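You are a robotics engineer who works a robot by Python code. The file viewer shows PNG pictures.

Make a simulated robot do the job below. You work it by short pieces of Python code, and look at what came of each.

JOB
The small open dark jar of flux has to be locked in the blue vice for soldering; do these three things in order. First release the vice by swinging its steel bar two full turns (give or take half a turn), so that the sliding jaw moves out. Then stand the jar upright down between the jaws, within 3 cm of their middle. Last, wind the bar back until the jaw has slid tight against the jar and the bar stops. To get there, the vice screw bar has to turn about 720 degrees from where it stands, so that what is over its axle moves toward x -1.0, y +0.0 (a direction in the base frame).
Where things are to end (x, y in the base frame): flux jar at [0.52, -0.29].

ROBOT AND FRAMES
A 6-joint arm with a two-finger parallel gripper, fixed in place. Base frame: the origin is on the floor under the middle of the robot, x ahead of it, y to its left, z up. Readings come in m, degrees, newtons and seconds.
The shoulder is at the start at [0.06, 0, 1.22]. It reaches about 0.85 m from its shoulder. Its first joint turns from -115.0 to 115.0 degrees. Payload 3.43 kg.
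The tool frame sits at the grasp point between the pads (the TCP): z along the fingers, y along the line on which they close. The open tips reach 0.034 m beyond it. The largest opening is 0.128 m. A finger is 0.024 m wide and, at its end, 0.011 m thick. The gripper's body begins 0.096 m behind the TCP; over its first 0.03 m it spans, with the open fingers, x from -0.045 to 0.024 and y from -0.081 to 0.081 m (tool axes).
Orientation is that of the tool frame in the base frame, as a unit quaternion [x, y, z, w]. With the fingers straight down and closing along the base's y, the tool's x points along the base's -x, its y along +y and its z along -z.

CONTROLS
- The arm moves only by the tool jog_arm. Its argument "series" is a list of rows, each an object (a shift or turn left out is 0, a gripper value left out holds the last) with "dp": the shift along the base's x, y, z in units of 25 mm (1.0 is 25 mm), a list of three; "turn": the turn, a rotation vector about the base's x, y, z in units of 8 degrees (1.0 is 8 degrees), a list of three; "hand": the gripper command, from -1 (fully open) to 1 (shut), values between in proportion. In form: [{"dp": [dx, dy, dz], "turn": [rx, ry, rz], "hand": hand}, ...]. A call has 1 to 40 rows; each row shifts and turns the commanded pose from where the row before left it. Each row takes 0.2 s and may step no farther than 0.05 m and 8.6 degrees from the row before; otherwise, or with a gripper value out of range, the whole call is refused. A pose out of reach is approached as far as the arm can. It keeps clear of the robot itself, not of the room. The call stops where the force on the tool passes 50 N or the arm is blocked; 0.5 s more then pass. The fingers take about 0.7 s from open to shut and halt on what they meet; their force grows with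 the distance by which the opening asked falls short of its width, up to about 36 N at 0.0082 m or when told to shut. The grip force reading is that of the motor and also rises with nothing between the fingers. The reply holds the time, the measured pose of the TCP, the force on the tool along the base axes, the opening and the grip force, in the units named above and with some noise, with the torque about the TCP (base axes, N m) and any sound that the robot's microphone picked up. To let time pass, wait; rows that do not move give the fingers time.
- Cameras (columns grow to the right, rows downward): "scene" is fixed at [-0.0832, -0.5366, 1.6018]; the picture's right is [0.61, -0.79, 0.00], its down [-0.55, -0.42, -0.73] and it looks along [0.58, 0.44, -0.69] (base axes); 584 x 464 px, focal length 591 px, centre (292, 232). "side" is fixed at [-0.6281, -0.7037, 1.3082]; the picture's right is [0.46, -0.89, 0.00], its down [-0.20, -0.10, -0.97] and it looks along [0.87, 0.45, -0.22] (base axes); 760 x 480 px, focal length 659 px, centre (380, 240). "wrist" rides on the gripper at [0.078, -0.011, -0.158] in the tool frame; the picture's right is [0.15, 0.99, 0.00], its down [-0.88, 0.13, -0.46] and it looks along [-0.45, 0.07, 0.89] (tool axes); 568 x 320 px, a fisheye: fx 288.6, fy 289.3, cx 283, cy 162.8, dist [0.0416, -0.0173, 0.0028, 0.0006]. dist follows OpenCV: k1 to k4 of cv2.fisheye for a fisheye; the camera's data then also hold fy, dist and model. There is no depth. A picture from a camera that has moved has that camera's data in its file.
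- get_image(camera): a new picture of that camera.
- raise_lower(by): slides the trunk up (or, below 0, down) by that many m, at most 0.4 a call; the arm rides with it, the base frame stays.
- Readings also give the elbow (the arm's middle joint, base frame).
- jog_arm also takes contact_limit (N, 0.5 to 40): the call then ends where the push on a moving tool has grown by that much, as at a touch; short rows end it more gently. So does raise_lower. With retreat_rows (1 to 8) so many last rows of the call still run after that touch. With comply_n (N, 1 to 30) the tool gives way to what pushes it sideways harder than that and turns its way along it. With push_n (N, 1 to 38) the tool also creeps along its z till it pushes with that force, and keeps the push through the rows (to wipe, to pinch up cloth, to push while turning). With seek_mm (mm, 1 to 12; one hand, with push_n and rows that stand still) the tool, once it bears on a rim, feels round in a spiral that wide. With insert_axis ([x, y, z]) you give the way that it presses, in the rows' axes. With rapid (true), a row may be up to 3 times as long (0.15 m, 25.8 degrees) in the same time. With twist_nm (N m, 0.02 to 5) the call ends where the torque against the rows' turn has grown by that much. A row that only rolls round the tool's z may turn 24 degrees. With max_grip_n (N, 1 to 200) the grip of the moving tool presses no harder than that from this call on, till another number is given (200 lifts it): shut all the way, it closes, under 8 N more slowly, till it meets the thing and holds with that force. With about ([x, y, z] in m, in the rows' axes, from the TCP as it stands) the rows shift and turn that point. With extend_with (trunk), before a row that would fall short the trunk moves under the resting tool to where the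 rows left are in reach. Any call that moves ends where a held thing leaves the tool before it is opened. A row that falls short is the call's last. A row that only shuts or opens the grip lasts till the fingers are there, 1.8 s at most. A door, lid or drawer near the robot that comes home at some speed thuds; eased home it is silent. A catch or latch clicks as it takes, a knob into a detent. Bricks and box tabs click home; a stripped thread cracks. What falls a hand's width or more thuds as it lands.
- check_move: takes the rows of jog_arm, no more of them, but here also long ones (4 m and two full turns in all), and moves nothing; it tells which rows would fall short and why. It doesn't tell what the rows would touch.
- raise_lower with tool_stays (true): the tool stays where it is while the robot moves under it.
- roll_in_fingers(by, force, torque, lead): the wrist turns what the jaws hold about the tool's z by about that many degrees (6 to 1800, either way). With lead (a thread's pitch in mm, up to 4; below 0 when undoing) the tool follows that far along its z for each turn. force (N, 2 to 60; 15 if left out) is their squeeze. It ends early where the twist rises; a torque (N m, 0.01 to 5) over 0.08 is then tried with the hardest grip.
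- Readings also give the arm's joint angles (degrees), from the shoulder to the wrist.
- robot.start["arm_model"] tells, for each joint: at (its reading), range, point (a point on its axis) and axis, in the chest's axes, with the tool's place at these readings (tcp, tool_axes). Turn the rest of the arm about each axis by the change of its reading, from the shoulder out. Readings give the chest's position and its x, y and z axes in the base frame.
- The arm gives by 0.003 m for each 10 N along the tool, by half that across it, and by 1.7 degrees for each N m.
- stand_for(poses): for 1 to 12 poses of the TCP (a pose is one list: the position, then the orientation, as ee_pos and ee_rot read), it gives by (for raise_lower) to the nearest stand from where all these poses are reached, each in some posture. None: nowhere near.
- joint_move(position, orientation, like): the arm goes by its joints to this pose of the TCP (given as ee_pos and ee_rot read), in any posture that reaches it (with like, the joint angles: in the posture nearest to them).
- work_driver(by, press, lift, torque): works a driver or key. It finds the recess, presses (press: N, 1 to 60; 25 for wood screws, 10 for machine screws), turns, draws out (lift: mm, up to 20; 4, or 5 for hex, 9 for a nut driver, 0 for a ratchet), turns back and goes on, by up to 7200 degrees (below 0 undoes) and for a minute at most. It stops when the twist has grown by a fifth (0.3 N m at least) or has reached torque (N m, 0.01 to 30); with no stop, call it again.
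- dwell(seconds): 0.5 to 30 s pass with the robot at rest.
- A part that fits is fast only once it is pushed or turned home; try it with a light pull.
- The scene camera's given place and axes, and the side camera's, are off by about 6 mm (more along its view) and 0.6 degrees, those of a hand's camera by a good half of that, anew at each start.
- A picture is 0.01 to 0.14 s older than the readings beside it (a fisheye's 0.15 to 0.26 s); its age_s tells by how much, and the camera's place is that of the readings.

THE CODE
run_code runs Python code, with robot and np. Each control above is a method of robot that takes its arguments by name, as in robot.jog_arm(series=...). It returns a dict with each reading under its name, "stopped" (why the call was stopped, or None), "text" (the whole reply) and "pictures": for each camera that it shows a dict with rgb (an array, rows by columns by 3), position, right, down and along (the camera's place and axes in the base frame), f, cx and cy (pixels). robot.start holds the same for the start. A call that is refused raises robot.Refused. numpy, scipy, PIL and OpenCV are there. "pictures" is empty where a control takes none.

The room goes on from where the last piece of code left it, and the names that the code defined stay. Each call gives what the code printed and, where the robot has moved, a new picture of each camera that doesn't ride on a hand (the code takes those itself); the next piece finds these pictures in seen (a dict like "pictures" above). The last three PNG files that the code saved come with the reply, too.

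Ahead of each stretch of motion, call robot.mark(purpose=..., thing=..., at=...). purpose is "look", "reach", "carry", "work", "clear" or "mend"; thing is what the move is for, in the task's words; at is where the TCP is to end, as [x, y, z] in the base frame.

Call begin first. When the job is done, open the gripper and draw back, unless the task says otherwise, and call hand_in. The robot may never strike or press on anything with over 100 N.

Request:
begin()

```text
The code runs in /workdir/runs/start0.
t: 0.0
ee_pos: [0.4369, 0.0685, 1.2261]
ee_rot: [0.001, 1.0, 0.001, 0.0]
ft_force: [-0.7, 0.6, -0.5]
moment: [0.01, 0.0, 0.0]
gripper_width: 0.1283
gripper_force: 0.1
joint angles: [-10.3, 8.8, 0.0, 93.8, 0.0, 77.4, 10.3]
elbow: [0.1416, 0.0149, 1.5098]
trunk travel left (down, up): [-0.9, 0.09]
chest position: [-0.0004, -0.0004, 1.2209]
chest axes: [[1.0, 0.0, 0.0], [0.0, 1.0, 0.0], [0.0, 0.0, 1.0]]
at 0 s; pictures: scene, side
```

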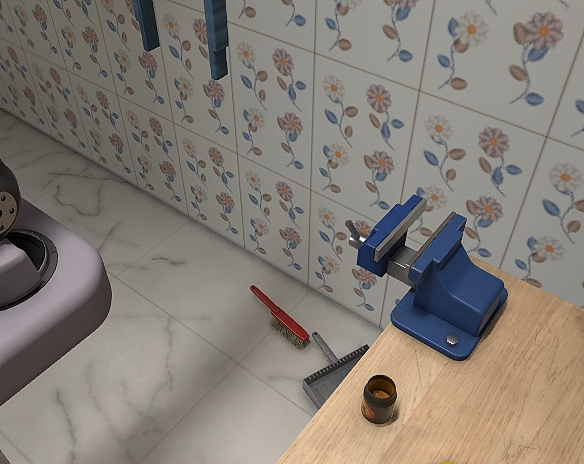

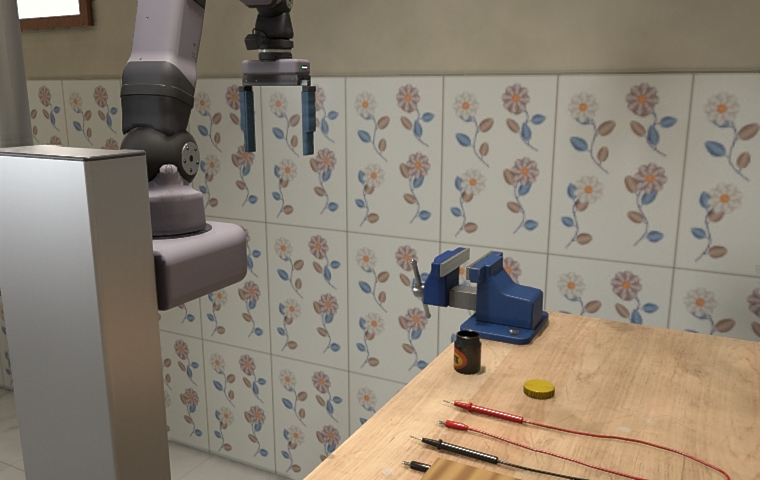

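```python
from PIL import Image
import cv2, json
s=robot.start
print(s.keys())
print(s['text'] if 'text' in s else '')
print(s['arm_model'])
for k,p in s['pictures'].items():
    print(k,{a:b for a,b in p.items() if a!='rgb'})
def crop(p,box,sc,name):
    im=Image.fromarray(np.asarray(p['rgb']).astype(np.uint8)).crop(box)
    im=im.resize((im.width*sc,im.height*sc),Image.BICUBIC); im.save(name)
P0=s['pictures']
crop(P0['scene'],(320,170,540,440),4,'a.png')
crop(P0['side'],(390,230,570,410),6,'b.png')
w=robot.get_image(camera='wrist')
print(w.keys())
W0=w['pictures']['wrist']
print({a:b for a,b in W0.items() if a!='rgb'})
crop(W0,(0,0,568,320),2,'c.png')
```

```text
dict_keys(['stopped', 'text', 't', 'ee_pos', 'ee_rot', 'ft_force', 'moment', 'gripper_width', 'gripper_force', 'joint angles', 'elbow', 'trunk travel left (down, up)', 'chest position', 'chest axes', 'pictures', 'arm_model'])
t: 0.0
ee_pos: [0.4369, 0.0685, 1.2261]
ee_rot: [0.001, 1.0, 0.001, 0.0]
ft_force: [-0.7, 0.6, -0.5]
moment: [0.01, 0.0, 0.0]
gripper_width: 0.1283
gripper_force: 0.1
joint angles: [-10.3, 8.8, 0.0, 93.8, 0.0, 77.4, 10.3]
elbow: [0.1416, 0.0149, 1.5098]
trunk travel left (down, up): [-0.9, 0.09]
chest position: [-0.0004, -0.0004, 1.2209]
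chest axes: [[1.0, 0.0, 0.0], [0.0, 1.0, 0.0], [0.0, 0.0, 1.0]]
{'at': [-10.34, 8.84, 0.0, 93.78, 0.0, 77.38, 10.34], 'range': [[-112.0, 112.0], [-18.0, 155.0], [0.0, 0.0], [2.0, 147.0], [-164.0, 164.0], [-115.0, 115.0], [-172.0, 172.0]], 'point': [[0.06, 0.0, -0.1], [0.06, 0.0, 0.0], [0.0735, 0.0025, 0.088], [0.1389, 0.0144, 0.2881], [0.2395, 0.0328, 0.3011], [0.4373, 0.0688, 0.2561], [0.4373, 0.0688, 0.1861]], 'axis': [[0.0, 0.0, -1.0], [-0.1795, 0.9838, 0.0], [0.0, 0.0, 0.0], [-0.1795, 0.9838, 0.0], [0.96, 0.1752, -0.2185], [-0.1795, 0.9838, -0.0001], [0.0, 0.0, -1.0]], 'slides': [False, False, False, False, False, False, False], 'tcp': [0.4373, 0.0688, 0.0051], 'tool_axes': [[-1.0, 0.0, 0.0], [0.0, 1.0, 0.0], [0.0, 0.0, -1.0]]}
scene {'position': array([-0.0832, -0.5366,  1.6018]), 'right': array([ 0.6069, -0.7948,  0.    ]), 'down': array([-0.5453, -0.4164, -0.7275]), 'along': array([ 0.5782,  0.4415, -0.6861]), 'f': 590.9, 'cx': 292.0, 'cy': 232.0, 'age_s': 0.092}
wrist {'position': array([0.3608, 0.0587, 1.3829]), 'right': array([-1.461e-01,  9.892e-01, -5.000e-04]), 'down': array([0.8798, 0.1301, 0.4571]), 'along': array([ 0.4522,  0.0663, -0.8894]), 'f': 288.6, 'cx': 283.0, 'cy': 162.8, 'fy': 289.3, 'dist': array([ 0.0416, -0.0173,  0.0028,  0.0006]), 'model': 'fisheye', 'age_s': 0.207}
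side {'position': array([-0.6281, -0.7037,  1.3082]), 'right': array([ 0.4609, -0.8874,  0.    ]), 'down': array([-0.1977, -0.1027, -0.9749]), 'along': array([ 0.8651,  0.4494, -0.2227]), 'f': 659.4, 'cx': 380.0, 'cy': 240.0, 'age_s': 0.074}
dict_keys(['stopped', 'text', 'taken', 'pictures'])
{'position': array([0.3608, 0.0587, 1.3829]), 'right': array([-1.461e-01,  9.892e-01, -5.000e-04]), 'down': array([0.8798, 0.1301, 0.4571]), 'along': array([ 0.4522,  0.0663, -0.8894]), 'f': 288.6, 'cx': 283.0, 'cy': 162.8, 'fy': 289.3, 'dist': array([ 0.0416, -0.0173,  0.0028,  0.0006]), 'model': 'fisheye', 'age_s': 0.207}
at 0 s; pictures: a.png, b.png, c.png
```

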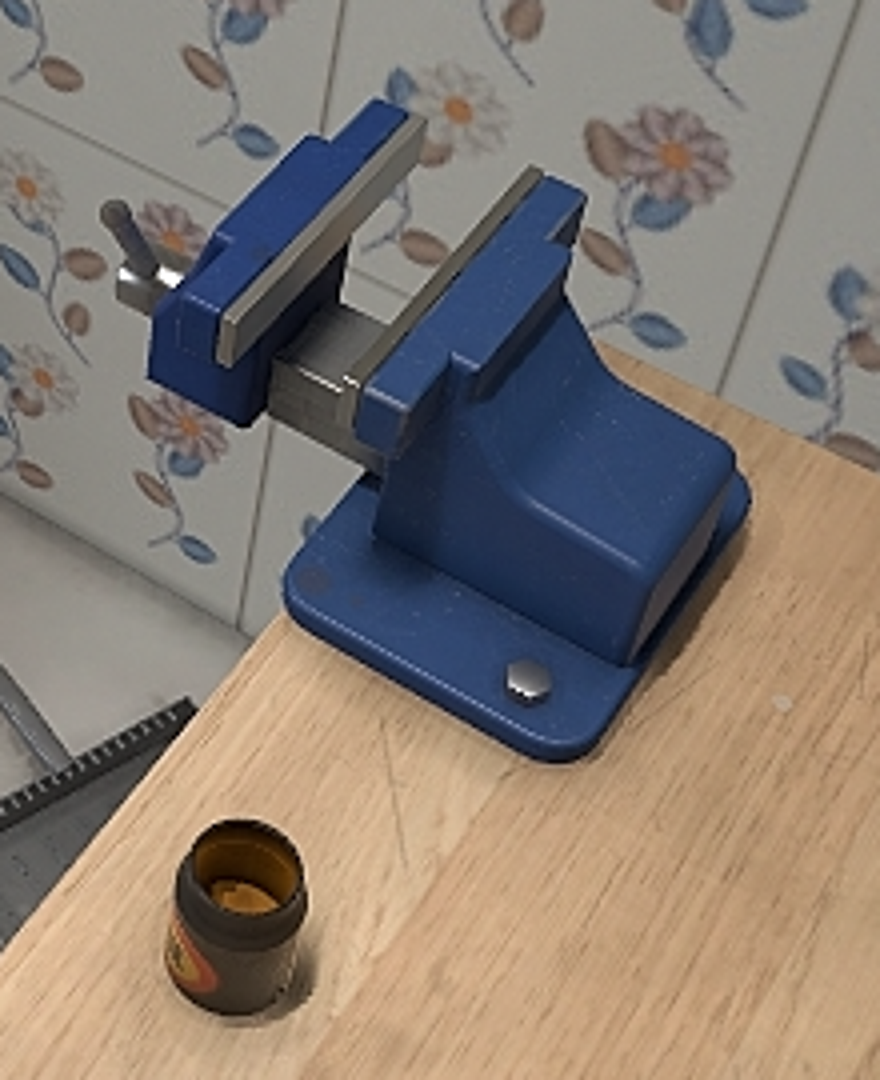

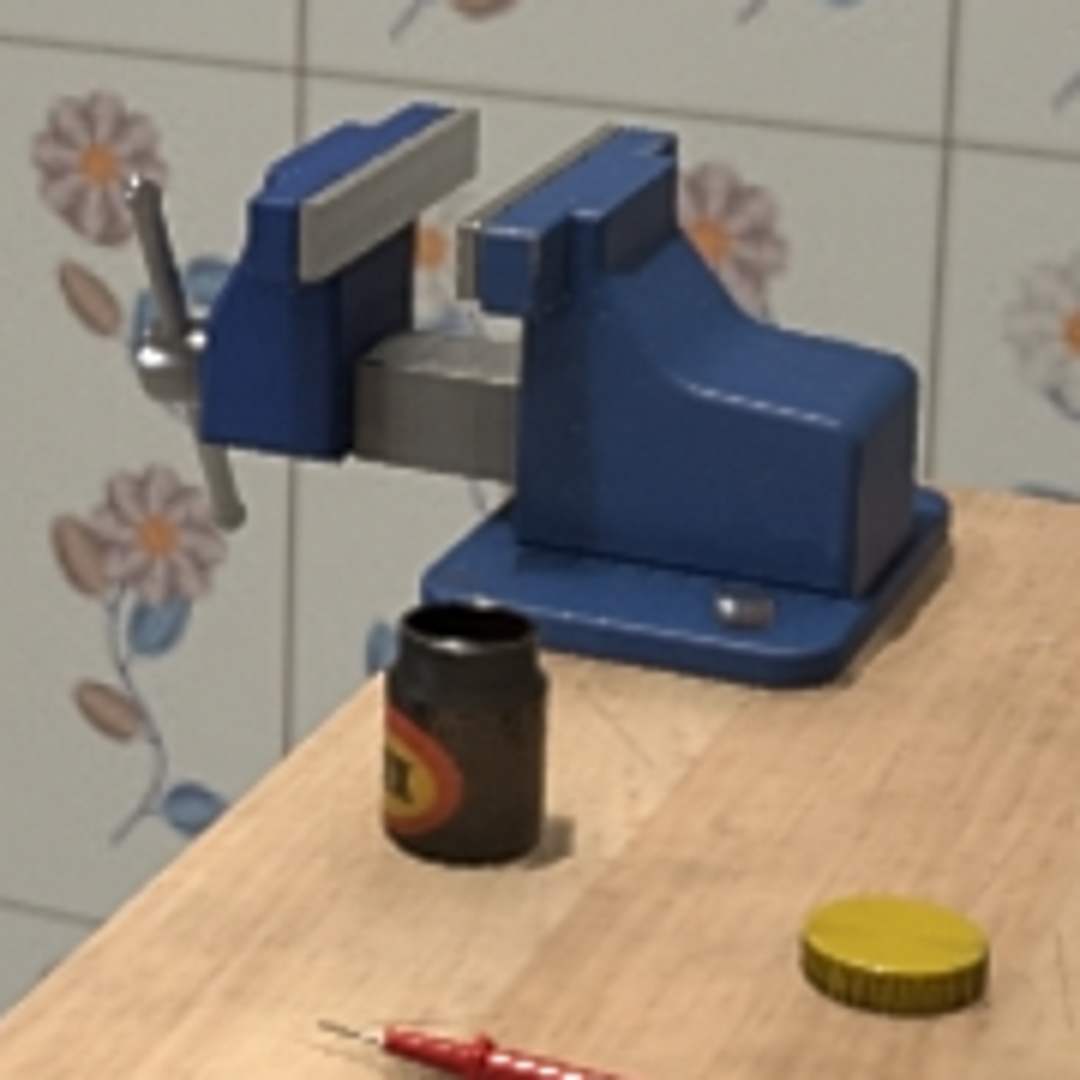

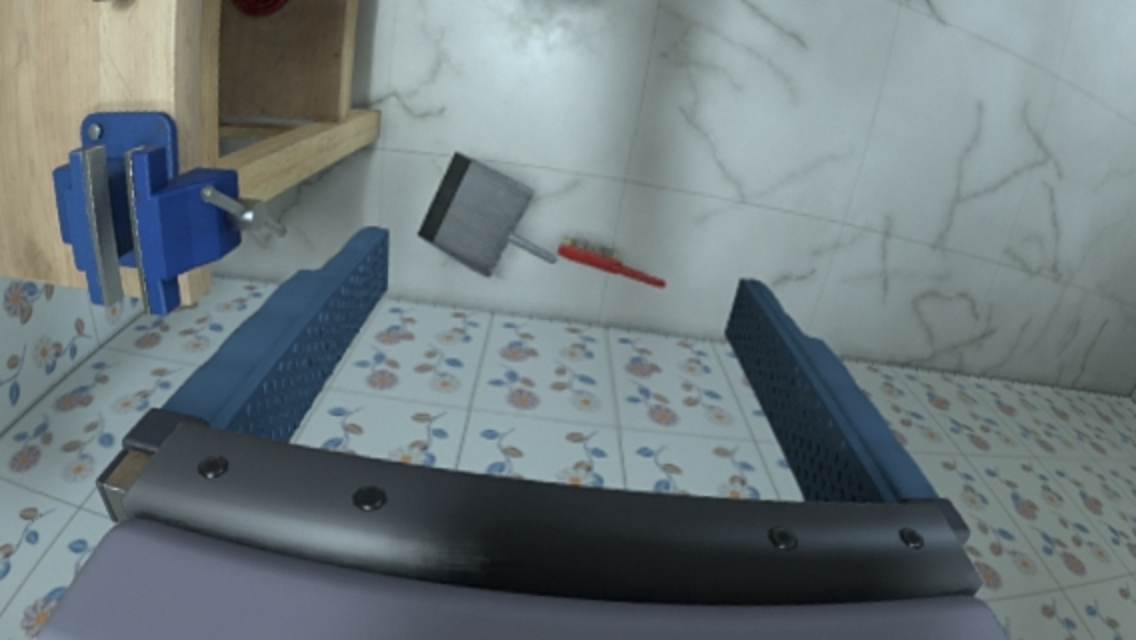

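```python
def ray(p,u,v):
    if p.get('model')=='fisheye':
        K=np.array([[p['f'],0,p['cx']],[0,p['fy'],p['cy']],[0,0,1.]])
        xy=cv2.fisheye.undistortPoints(np.array([[[u,v]]],float),K,np.array(p['dist'],float))[0,0]
    else: xy=((u-p['cx'])/p['f'],(v-p['cy'])/p['f'])
    d=np.array(p['along'])+xy[0]*np.array(p['right'])+xy[1]*np.array(p['down'])
    return np.array(p['position']),d/np.linalg.norm(d)
def proj(p,X):
    X=np.asarray(X,float); q=X-p['position']
    c=np.array([q@p['right'],q@p['down'],q@p['along']])
    if p.get('model')=='fisheye':
        r=np.hypot(c[0],c[1]); th=np.arctan2(r,c[2]); k=p['dist']
        td=th*(1+k[0]*th**2+k[1]*th**4+k[2]*th**6+k[3]*th**8)
        return np.array([p['cx']+p['f']*td*c[0]/r,p['cy']+p['fy']*td*c[1]/r])
    return np.array([p['cx']+p['f']*c[0]/c[2],p['cy']+p['f']*c[1]/c[2]])
def tri(obs):
    A=np.zeros((3,3));b=np.zeros(3);rs=[]
    for p,u,v in obs:
        o,d=ray(p,u,v);M=np.eye(3)-np.outer(d,d);A+=M;b+=M@o;rs.append((o,M))
    X=np.linalg.solve(A,b)
    return X,[round(float(np.linalg.norm(M@(X-o)))*1000,1) for o,M in rs]
def onplane(p,u,v,ax,val):
    o,d=ray(p,u,v);return o+d*(val-o[ax])/d[ax]
np.set_printoptions(precision=4,suppress=True)
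crop(W0,(10,40,170,170),7,'c.png')
sc=lambda x,y:(P0['scene'],320+x/4-.5,170+y/4-.5)
sd=lambda x,y:(P0['side'],390+x/6-.5,230+y/6-.5)
wr=lambda x,y:(W0,x/2-.5,y/2-.5)
pts={'bar top':[sc(115,213),sd(142,192),wr(208,193)],
'bar bot':[sd(231,514),wr(280,231)],
'hub':[sc(150,285),sd(178,355),wr(250,215)],
'mov near top':[sc(233,318),sd(303,207),wr(127,153)],
'mov far top':[sc(426,120),sd(478,110)],
'fix near top':[sc(345,378),sd(460,224),wr(103,147)],
'fix far top':[sc(531,166),sd(610,125)],
'bolt':[sc(528,678),sd(744,604),wr(95,131)],
'jar top':[sc(248,866),sd(468,625)],
}
for k,o in pts.items():
    print(k,*tri(o), tri(o[:2])[0])
```

```text
bar top [ 0.4881 -0.2011  0.9924] [8.1, 7.5, 3.6] [ 0.5104 -0.1895  0.9795]
bar bot [ 0.5585 -0.2025  0.8594] [4.7, 4.7] [ 0.5585 -0.2025  0.8594]
hub [ 0.5246 -0.1995  0.9273] [6.8, 7.9, 3.3] [ 0.5433 -0.1893  0.915 ]
mov near top [ 0.4554 -0.2708  1.0047] [8.4, 8.9, 3.9] [ 0.4775 -0.2605  0.991 ]
mov far top [ 0.6192 -0.2651  0.9925] [3.7, 3.7] [ 0.6192 -0.2651  0.9925]
fix near top [ 0.4579 -0.3143  0.9987] [9.6, 1.1, 8.6] [ 0.4746 -0.3108  0.9929]
fix far top [ 0.619  -0.3114  0.9926] [3.3, 3.3] [ 0.619  -0.3114  0.9926]
bolt [ 0.459  -0.4078  0.9   ] [7.7, 7.1, 4.1] [ 0.48   -0.4017  0.885 ]
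jar top [ 0.3238 -0.3702  0.9256] [2.4, 2.4] [ 0.3238 -0.3702  0.9256]
at 0 s; pictures: c.png
```

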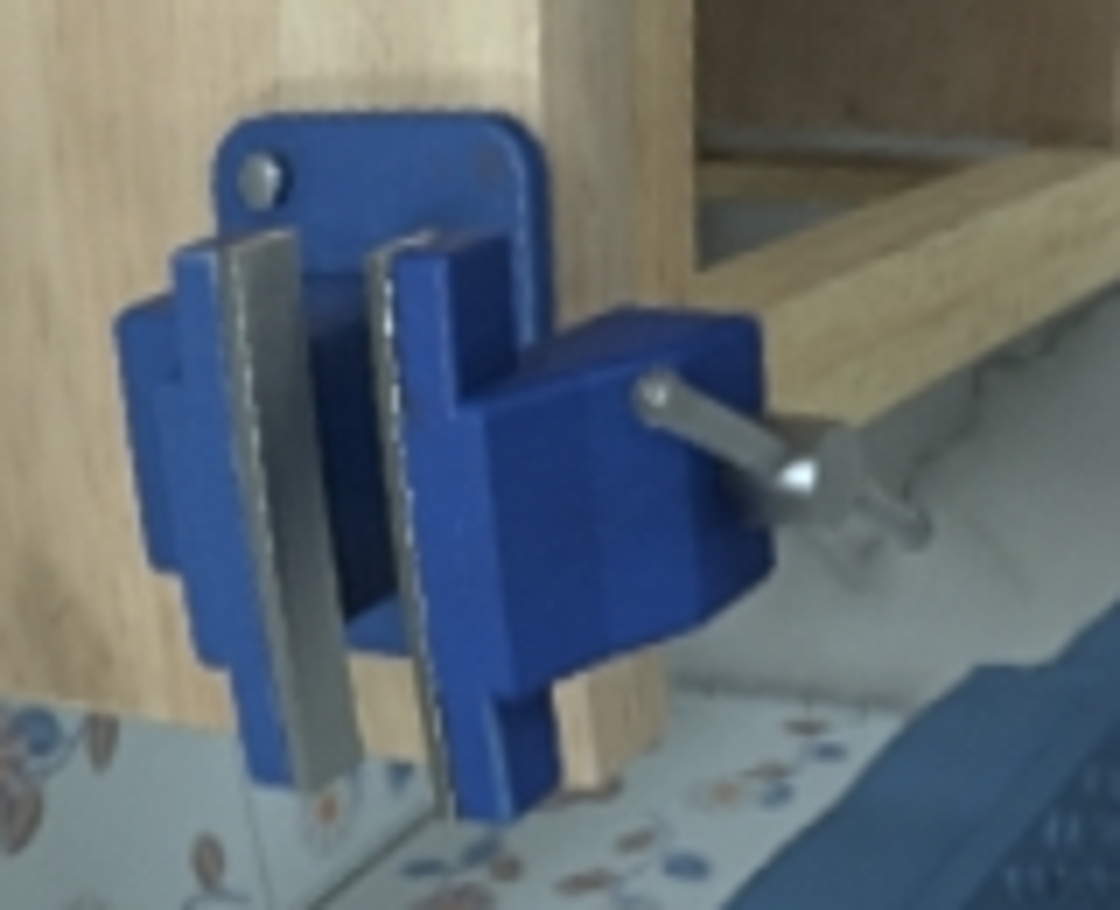

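```python
def avg(cam,n=8):
    ps=[robot.get_image(camera=cam)['pictures'][cam] for i in range(n)]
    p=dict(ps[-1]); p['rgb']=np.mean([np.asarray(q['rgb'],float) for q in ps],0)
    for k in ['position','right','down','along']:
        p[k]=np.mean([q[k] for q in ps],0)
    return p
from PIL import ImageDraw
def gcrop(p,box,sc,name,step=10,gamma=1.0,pts=None):
    a=np.clip(np.asarray(p['rgb'],float),0,255)
    a=255*(a/255)**gamma
    im=Image.fromarray(a.astype(np.uint8)).crop(box)
    im=im.resize((im.width*sc,im.height*sc),Image.LANCZOS)
    d=ImageDraw.Draw(im)
    if step:
        for u in range((box[0]//step+1)*step,box[2],step):
            x=(u-box[0]+.5)*sc; d.line([(x,0),(x,8)],fill=(255,255,0)); d.text((x+2,8),str(u),fill=(255,255,0))
        for v in range((box[1]//step+1)*step,box[3],step):
            y=(v-box[1]+.5)*sc; d.line([(0,y),(8,y)],fill=(255,255,0)); d.text((10,y-5),str(v),fill=(255,255,0))
    if pts is not None:
        for u,v in pts:
            x=(u-box[0]+.5)*sc;y=(v-box[1]+.5)*sc
            d.ellipse([x-2,y-2,x+2,y+2],fill=(255,0,0))
    if name: im.save(name)
    return im
S0=avg('scene');D0=avg('side');W0=avg('wrist')
gcrop(S0,(120,0,250,90),8,'a.png',gamma=.7)
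gcrop(D0,(230,50,330,165),8,'b.png',gamma=.7)
gcrop(S0,(335,185,485,305),8,'c.png',gamma=.7)
```

```text
at 0 s; pictures: a.png, b.png, c.png
```

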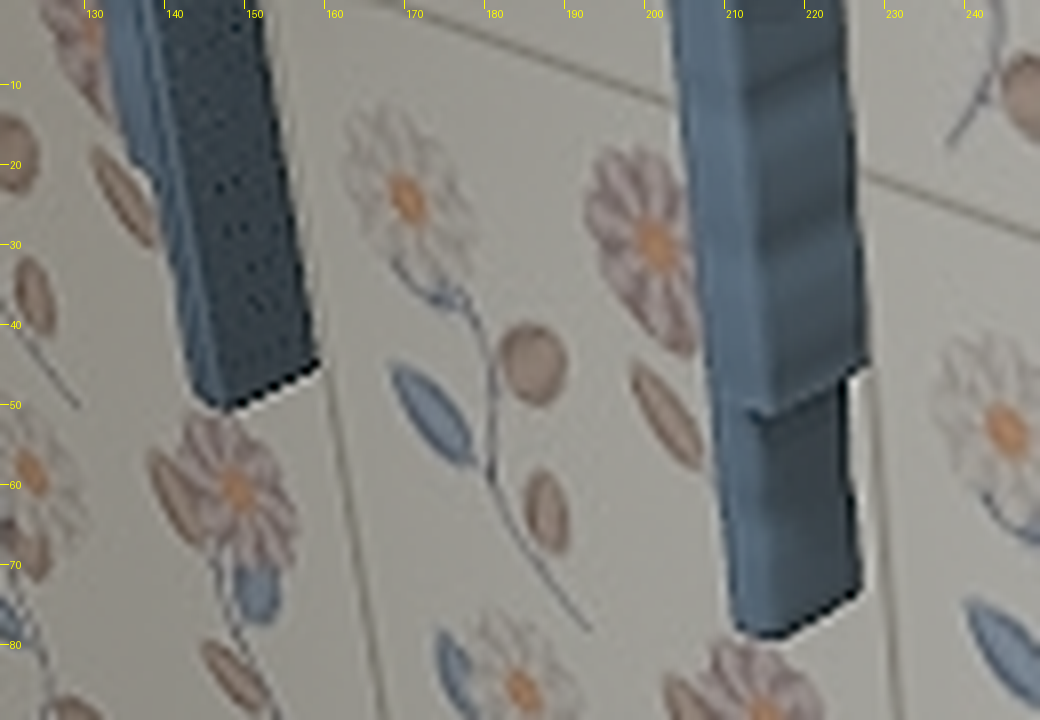

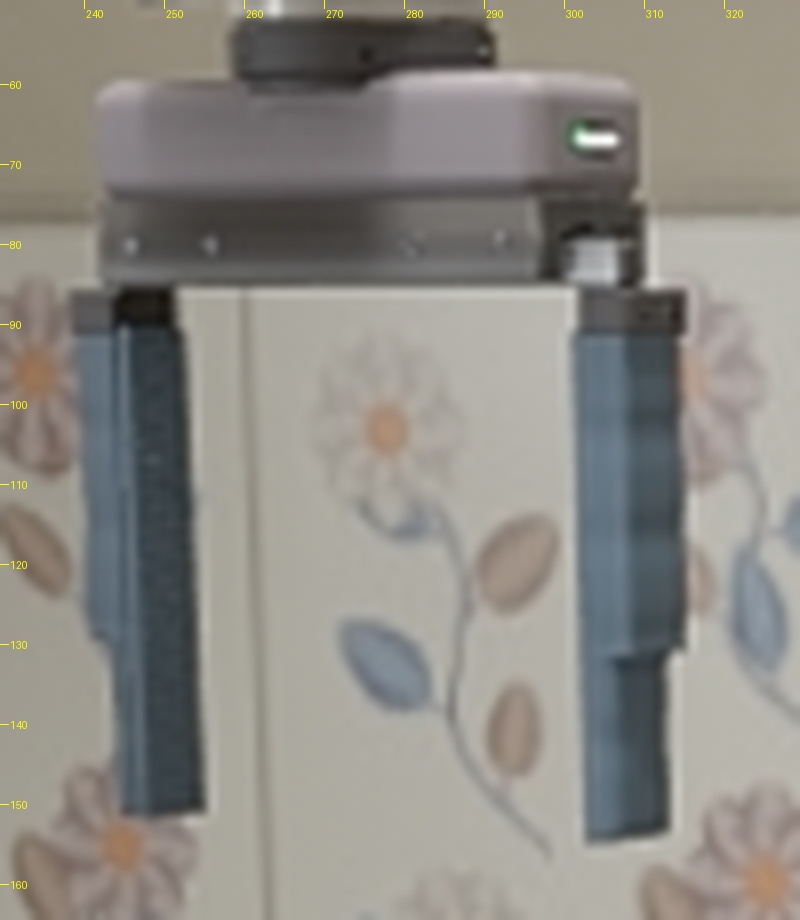

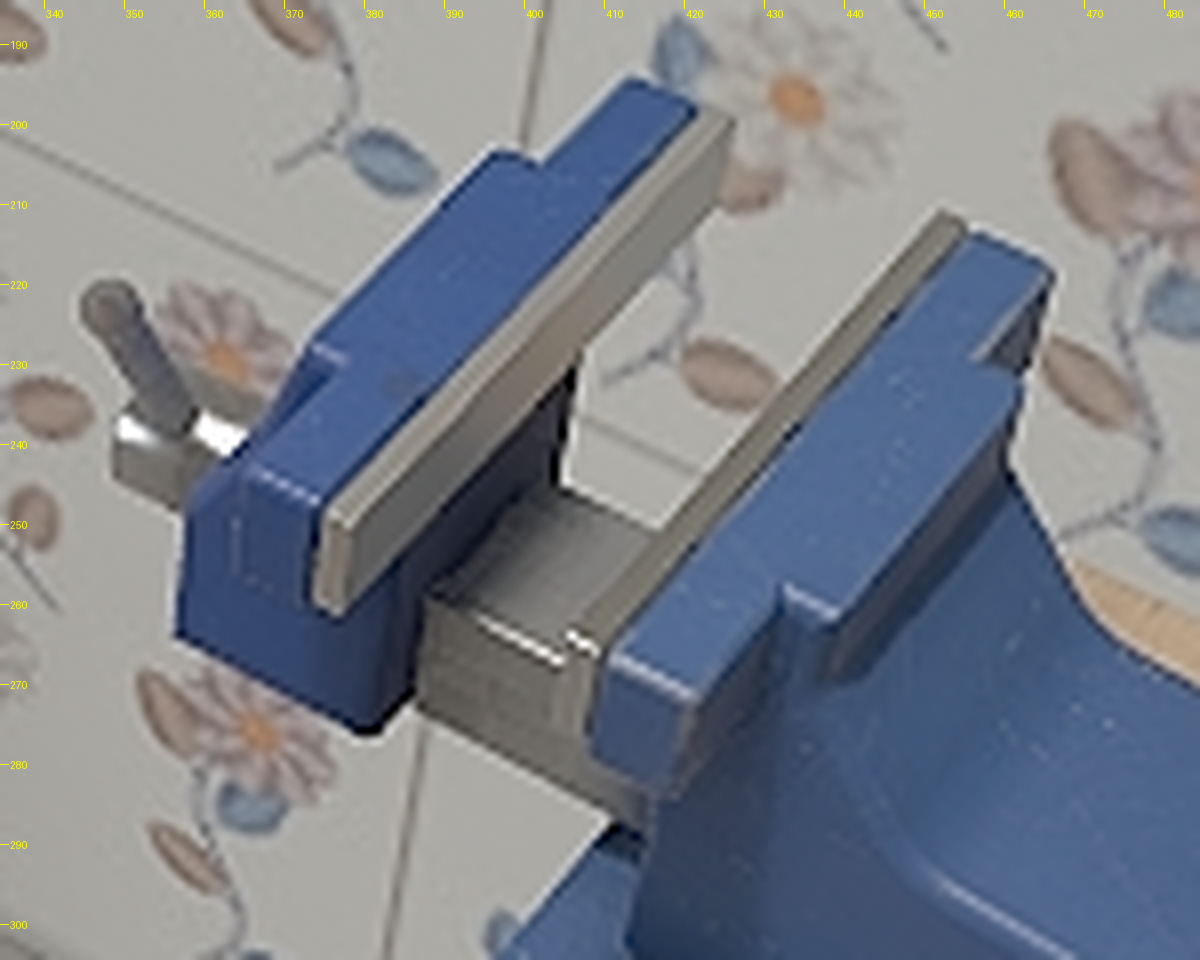

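```python
gcrop(D0,(400,235,555,350),8,'a.png',gamma=.7)
gcrop(W0,(15,45,155,165),8,'b.png',gamma=.7)
gcrop(W0,(150,95,430,230),4,'c.png',gamma=.7)
tcp=np.array(s['ee_pos'])
for sy in (1,-1):
  for sx in (-1,1):
    for t in (0,0.011):
        X=tcp+[sx*.012,sy*(.064+t),-.034]
        print(sy,sx,t,proj(S0,X),proj(D0,X),proj(W0,X))
```

```text
1 -1 0 [140.294   57.0809] [251.035  149.1374] [370.6248 133.5572]
1 -1 0.011 [135.2327  54.9589] [246.6335 148.913 ] [384.2923 135.8732]
1 1 0 [152.4095  51.0799] [258.5136 148.2058] [362.2622 162.6642]
1 1 0.011 [147.361   49.0237] [254.1528 147.9883] [375.4917 164.5318]
-1 -1 0 [203.6306  83.6355] [304.8017 151.8795] [193.5715 108.8126]
-1 -1 0.011 [209.4865  86.0907] [309.6531 152.1269] [178.895  107.1986]
-1 1 0 [215.5113  76.7795] [311.7425 150.8613] [192.8115 139.9829]
-1 1 0.011 [221.3386  79.1528] [316.5417 151.1007] [178.7548 138.2052]
at 0 s; pictures: a.png, b.png, c.png
```

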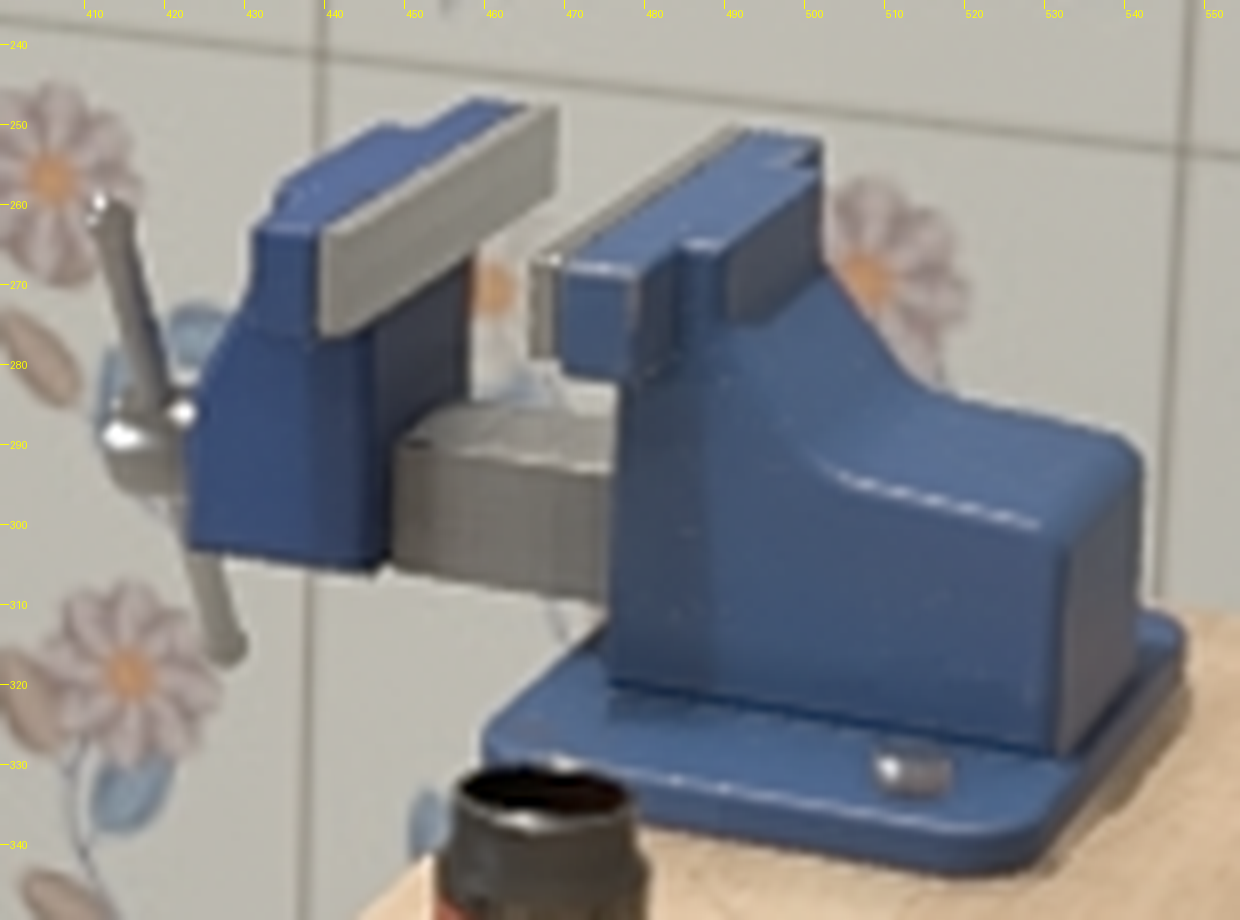

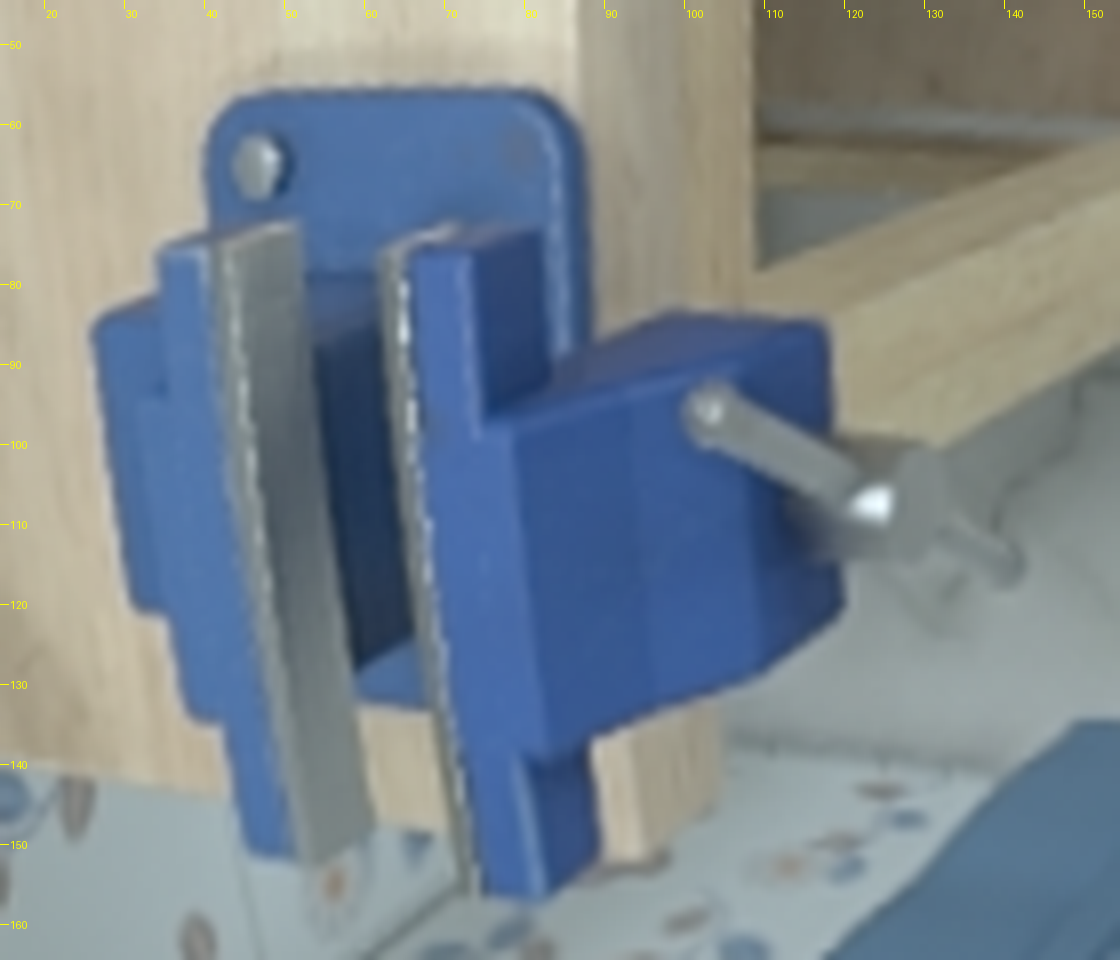

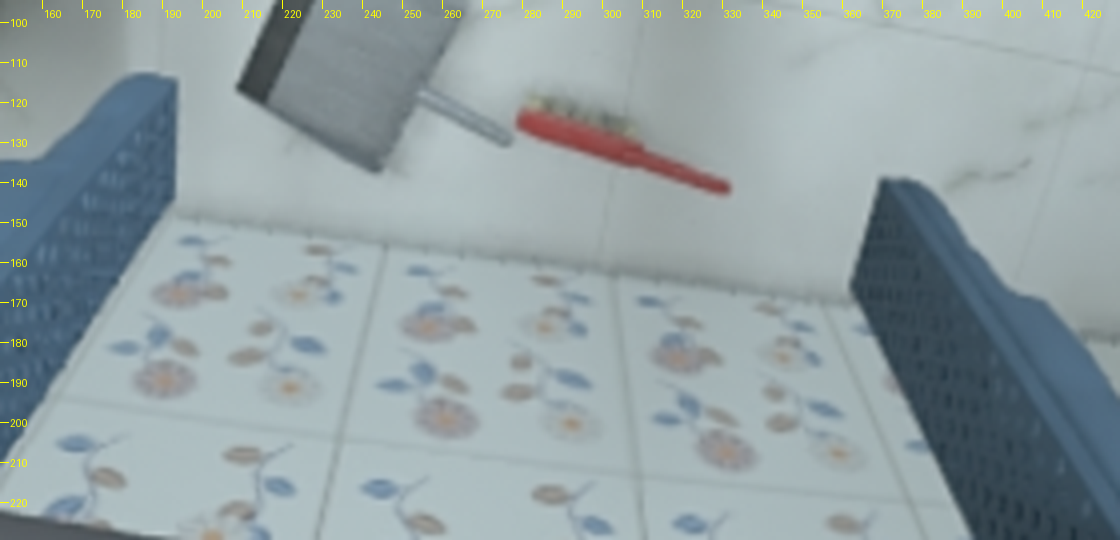

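```python
from scipy.optimize import least_squares
from scipy.spatial.transform import Rotation as R
def adj(p,d):
    q=dict(p); Rm=R.from_rotvec(d[3:6]).as_matrix()
    q['position']=p['position']+d[:3]
    for k in ['right','down','along']: q[k]=Rm@p[k]
    return q
def adjw(p,d):
    # offsets in the camera's own axes
    B=np.stack([p['right'],p['down'],p['along']],1)
    return adj(p,np.r_[B@d[:3],B@d[3:6]])
def px(box,sc): return lambda x,y:(box[0]+x/sc-.5,box[1]+y/sc-.5)
a=px((120,0),8);b=px((230,50),8);c=px((150,95),4)
tcp=np.array([0.4369,0.0685,1.2261])
F=lambda sx,sy,t=0:tcp+[sx*.012,sy*(.064+t),-.034]
known=[('S',F(-1,1),a(228,411)),('S',F(1,1),a(321,366)),('S',F(-1,-1),a(733,628)),('S',F(1,-1,.009),a(863,595)),
('D',F(-1,1),b(146,814)),('D',F(1,1),b(206,811)),('D',F(-1,-1),b(586,842)),('D',F(1,-1,.009),b(669,832)),
('W',F(-1,-1),c(178,80)),('W',F(1,-1),c(176,200)),('W',F(-1,1),c(880,178)),('W',F(1,1),c(850,290))]
a=px((335,185),8);b=px((400,235),8);c=px((15,45),8)
vobs=[('S','mnt',a(347,520)),('S','mnb',a(343,612)),('S','mft',a(735,120)),('S','fnt',a(567,632)),('S','fft',a(944,210)),('S','bt',a(110,308)),
('S','snt',a(425,595)),('S','snb',a(415,702)),('S','sft',a(560,484)),('S','bolt',(451.5,339.0)),
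('D','mnt',b(334,236)),('D','mnb',b(334,338)),('D','mft',b(557,106)),('D','mfb',b(556,195)),('D','fnt',b(530,258)),('D','fnb',b(530,357)),('D','fft',b(735,124)),
('D','bt',b(110,217)),('D','bb',b(226,646)),('D','snt',b(393,443)),('D','snb',b(391,570)),('D','bolt',b(912,768)),
('W','fnt',c(229,240)),('W','fnb',c(298,222)),('W','fft',c(312,866)),('W','ffb',c(376,828)),('W','mnt',c(381,250)),('W','mft',c(458,896)),
('W','bt',c(712,412)),('W','bb',c(998,560)),('W','bolt',c(260,165))]
names=['xc','yf','yaw','hw','gap','zt','zb','ybar','zh','L','ang','sw','sy','szt','szb','bx','by','bz']
v0=np.array([.52,-.315,0,.07,.045,.995,.97,.115,.925,.07,.5,.02,.05,.94,.91,.46,-.4,.89])
def vpts(v):
    d=dict(zip(names,v)); Rz=R.from_rotvec([0,0,d['yaw']]).as_matrix(); o=np.array([d['xc'],d['yf'],0])
    T=lambda x,y,z:o+Rz@np.array([x,y,z]); P={}
    for j,y in (('f',0),('m',d['gap'])):
        for n,x in (('n',-d['hw']),('f',d['hw'])):
            for t,z in (('t',d['zt']),('b',d['zb'])): P[j+n+t]=T(x,y,z)
    P['bt']=T(-d['L']*np.sin(d['ang']),d['ybar'],d['zh']+d['L']*np.cos(d['ang']))
    P['bb']=T(d['L']*np.sin(d['ang']),d['ybar'],d['zh']-d['L']*np.cos(d['ang']))
    P['hub']=T(0,d['ybar'],d['zh'])
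    P['snt']=T(-d['sw'],d['sy'],d['szt']);P['snb']=T(-d['sw'],d['sy'],d['szb']);P['sft']=T(d['sw'],d['sy'],d['szt'])
    P['bolt']=np.array([d['bx'],d['by'],d['bz']])
    return P
def cams(x): return {'S':adjw(S0,x[:6]),'D':adjw(D0,x[6:12]),'W':adjw(W0,x[12:18])}
sig=np.r_[[.004,.004,.007],[np.radians(.45)]*3]
prior=np.r_[sig,sig,sig*.6]
def res(x):
    C=cams(x);P=vpts(x[18:]);r=[x[:18]/prior]
    for cn,X,uv in known: r.append((proj(C[cn],X)-uv)/.7)
    for cn,k,uv in vobs: r.append((proj(C[cn],P[k])-uv)/.6)
    return np.concatenate(r)
sol=least_squares(res,np.r_[np.zeros(18),v0],x_scale=.01)
cov=np.linalg.inv(sol.jac.T@sol.jac);sdv=np.sqrt(np.diag(cov))
print(sol.cost,sol.x[:18].reshape(3,6))
for n,v,e in zip(names,sol.x[18:],sdv[18:]): print(n,round(v,4),round(e,4))
C=cams(sol.x);P=vpts(sol.x[18:]);X0=sol.x.copy()
for cn,k,uv in vobs: print(cn,k,(proj(C[cn],P[k])-uv).round(1),end='; ')
print();print(P)
gcrop(S0,(345,360,415,435),12,'a.png',gamma=.6)
gcrop(D0,(440,320,500,385),14,'b.png',gamma=.6)
```

```text
23.3403235717629 [[-0.0031  0.0026 -0.0077 -0.0079 -0.0062 -0.0043]
 [ 0.0002 -0.0019  0.0094  0.0034  0.0032 -0.0007]
 [-0.0002 -0.0033 -0.0019  0.0007  0.0012  0.0001]]
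xc 0.5176 0.0016
yf -0.3196 0.0015
yaw -0.0079 0.0039
hw 0.0701 0.0004
gap 0.0447 0.0006
zt 1.0074 0.0016
zb 0.9842 0.0017
ybar 0.1165 0.0008
zh 0.9298 0.0019
L 0.0742 0.001
ang 0.524 0.0079
sw 0.022 0.0008
sy 0.0489 0.0007
szt 0.9443 0.002
szb 0.9144 0.0022
bx 0.4521 0.0021
by -0.4083 0.002
bz 0.9028 0.0024
S mnt [0.2 0.1]; S mnb [-0.9 -0.1]; S mft [ 0.2 -0.5]; S fnt [0.2 0.4]; S fft [0.2 0.1]; S bt [ 0.4 -0.2]; S snt [0.8 0.8]; S snb [-0.   0.5]; S sft [-1.4 -1.2]; S bolt [0.2 0.2]; D mnt [ 0.7 -0.3]; D mnb [ 0.4 -0.6]; D mft [0.1 0. ]; D mfb [-0.1  0.2]; D fnt [-0.2  0. ]; D fnb [-0.6  0.3]; D fft [-0.4  0.3]; D bt [-0.   0.4]; D bb [0.1 0. ]; D snt [0.4 0.3]; D snb [ 0.2 -0.4]; D bolt [-0.3 -0.2]; W fnt [-0.4  0.5]; W fnb [-0.1 -0.4]; W fft [0.2 0.1]; W ffb [-0.4 -0.6]; W mnt [-0.1 -0.2]; W mft [ 0.3 -0.4]; W bt [-0.1  0.3]; W bb [0.5 0.7]; W bolt [0.1 0.1]; 
{'fnt': array([ 0.4475, -0.3191,  1.0074]), 'fnb': array([ 0.4475, -0.3191,  0.9842]), 'fft': array([ 0.5877, -0.3202,  1.0074]), 'ffb': array([ 0.5877, -0.3202,  0.9842]), 'mnt': array([ 0.4478, -0.2744,  1.0074]), 'mnb': array([ 0.4478, -0.2744,  0.9842]), 'mft': array([ 0.5881, -0.2755,  1.0074]), 'mfb': array([ 0.5881, -0.2755,  0.9842]), 'bt': array([ 0.4814, -0.2028,  0.9941]), 'bb': array([ 0.5557, -0.2034,  0.8655]), 'hub': array([ 0.5185, -0.2031,  0.9298]), 'snt': array([ 0.496 , -0.2706,  0.9443]), 'snb': array([ 0.496 , -0.2706,  0.9144]), 'sft': array([ 0.54  , -0.271 ,  0.9443]), 'bolt': array([ 0.4521, -0.4083,  0.9028])}
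at 0 s; pictures: a.png, b.png
```

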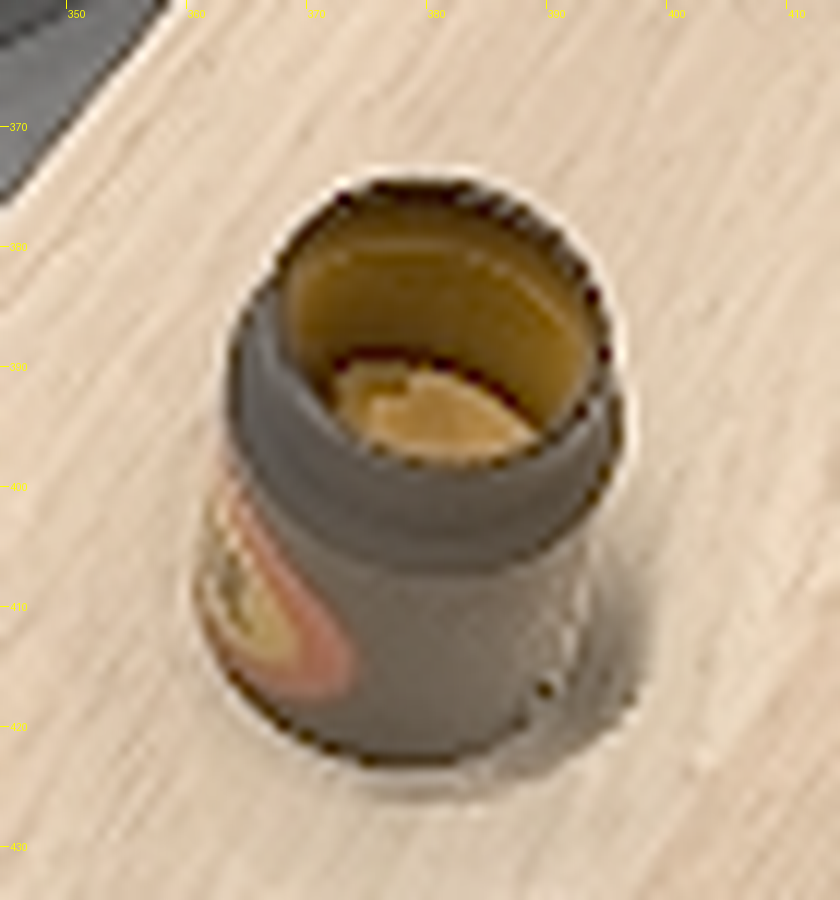

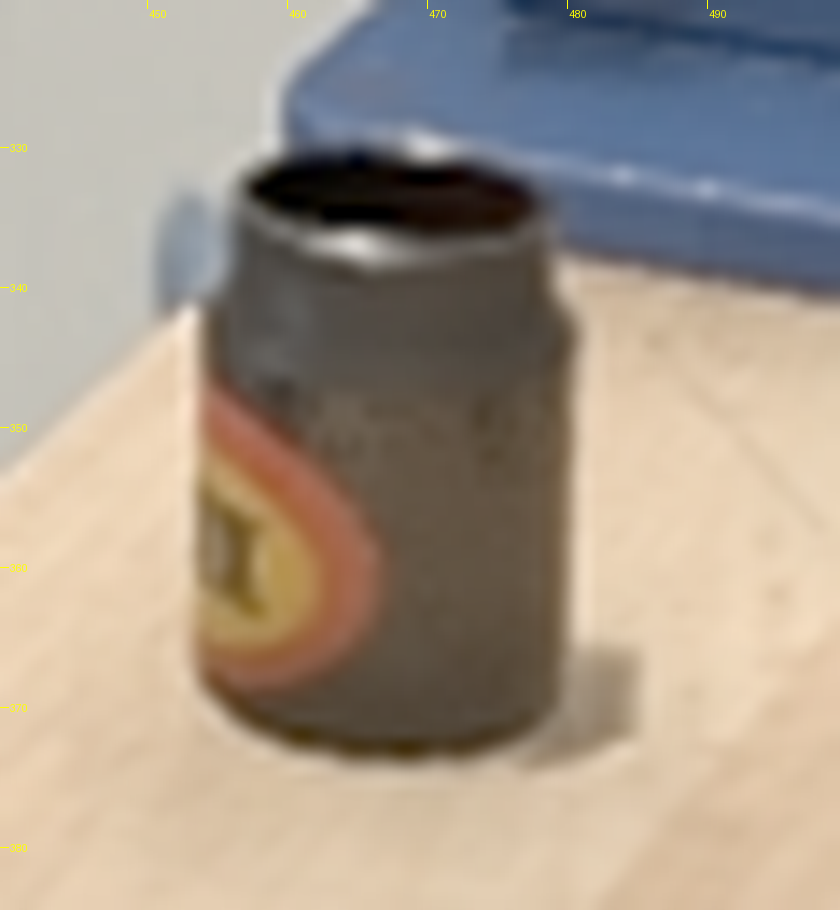

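```python
a=px((345,360),12);b=px((440,320),14)
JT,e=tri([(C['S'],*a(445,323)),(C['D'],*b(395,203))]);print('jar top',JT,e)
dep=(JT-C['D']['position'])@C['D']['along']; print('body d',376/14/659.4*dep,'neck',318/14/659.4*dep)
dep=(JT-C['S']['position'])@C['S']['along']; print('body d',400/12/590.9*dep,'neck',334/12/590.9*dep)
def circ(c,r,n=24,ax='z'):
    t=np.linspace(0,2*np.pi,n,endpoint=False)
    if ax=='z': return [np.array(c)+[r*np.cos(u),r*np.sin(u),0] for u in t]
    return [np.array(c)+[r*np.cos(u),0,r*np.sin(u)] for u in t]
for h in (.056,.06,.064):
    q=np.array([proj(C['D'],X) for X in circ(JT-[0,0,h],.021,90)]);q2=np.array([proj(C['S'],X) for X in circ(JT-[0,0,h],.021,90)])
    print(h,q[:,1].max(),b(0,760)[1],q2[:,1].max(),a(0,768)[1])
a=px((335,185),8);b=px((400,235),8);c=px((15,45),8)
print('jaw front bottom near corner',tri([(C['S'],*a(175,635)),(C['D'],*b(189,549)),(C['W'],*c(828,325))]))
print('far',onplane(C['W'],*c(846,603),2,.913))
print('hub end',onplane(C['S'],*a(112,470),0,.510),onplane(C['D'],*b(103,455),0,.525))
# wall: flower centres
print('wall',tri([(C['S'],*a(228,360)),(C['D'],*b(130,678))]))
print('wall foot',onplane(C['S'],250,250,2,0),onplane(C['S'],100,160,2,0),onplane(C['W'],245,156,2,0),onplane(C['W'],355,170,2,0))
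print('table edge',onplane(C['S'],340,386,2,.882),onplane(C['S'],280,460,2,.882))
H=P['hub']
def Rtool(z,x):
    z=np.array(z,float);z/=np.linalg.norm(z);x=np.array(x,float);x-=z*(x@z);x/=np.linalg.norm(x)
    return R.from_matrix(np.stack([x,np.cross(z,x),z],1))
for xx in ([0,0,1],[-1,0,0],[1,0,0],[0,0,-1]):
    Rt=Rtool([0,-1,0],xx)
    poses=[list(map(float,np.r_[X+[0,.026,0],Rt.as_quat()])) for X in circ(H,.055,8,'y')]
    print(xx,robot.stand_for(poses=poses)['text'])
```

```text
jar top [ 0.3008 -0.3784  0.9418] [0.1, 0.1]
body d 0.041621476404141995 neck 0.03520114227797116
body d 0.042490965681215555 neck 0.03547995634381498
0.056 373.2676266553387 373.7857142857143 423.5248363690813 423.5
0.06 375.6887716034395 373.7857142857143 425.03414068084794 423.5
0.064 378.10573188817244 373.7857142857143 426.53276778023144 423.5
jaw front bottom near corner (array([ 0.4836, -0.2228,  0.9146]), [0.5, 0.9, 0.5])
far [ 0.5508 -0.2223  0.913 ]
hub end [ 0.51   -0.1892  0.9193] [ 0.525  -0.182   0.9215]
wall (array([ 0.648 , -0.1369,  0.8169]), [1.3, 1.3])
wall foot [1.0558 0.5553 0.    ] [1.0732 1.4602 0.    ] [ 1.0482 -0.0443  0.    ] [1.0446 0.5654 0.    ]
table edge [ 0.3013 -0.3179  0.882 ] [ 0.1673 -0.3182  0.882 ]
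[0, 0, 1] by: -0.3
[-1, 0, 0] by: -0.3
[1, 0, 0] by: -0.3
[0, 0, -1] by: -0.3
at 0 s; pictures: scene, side
```

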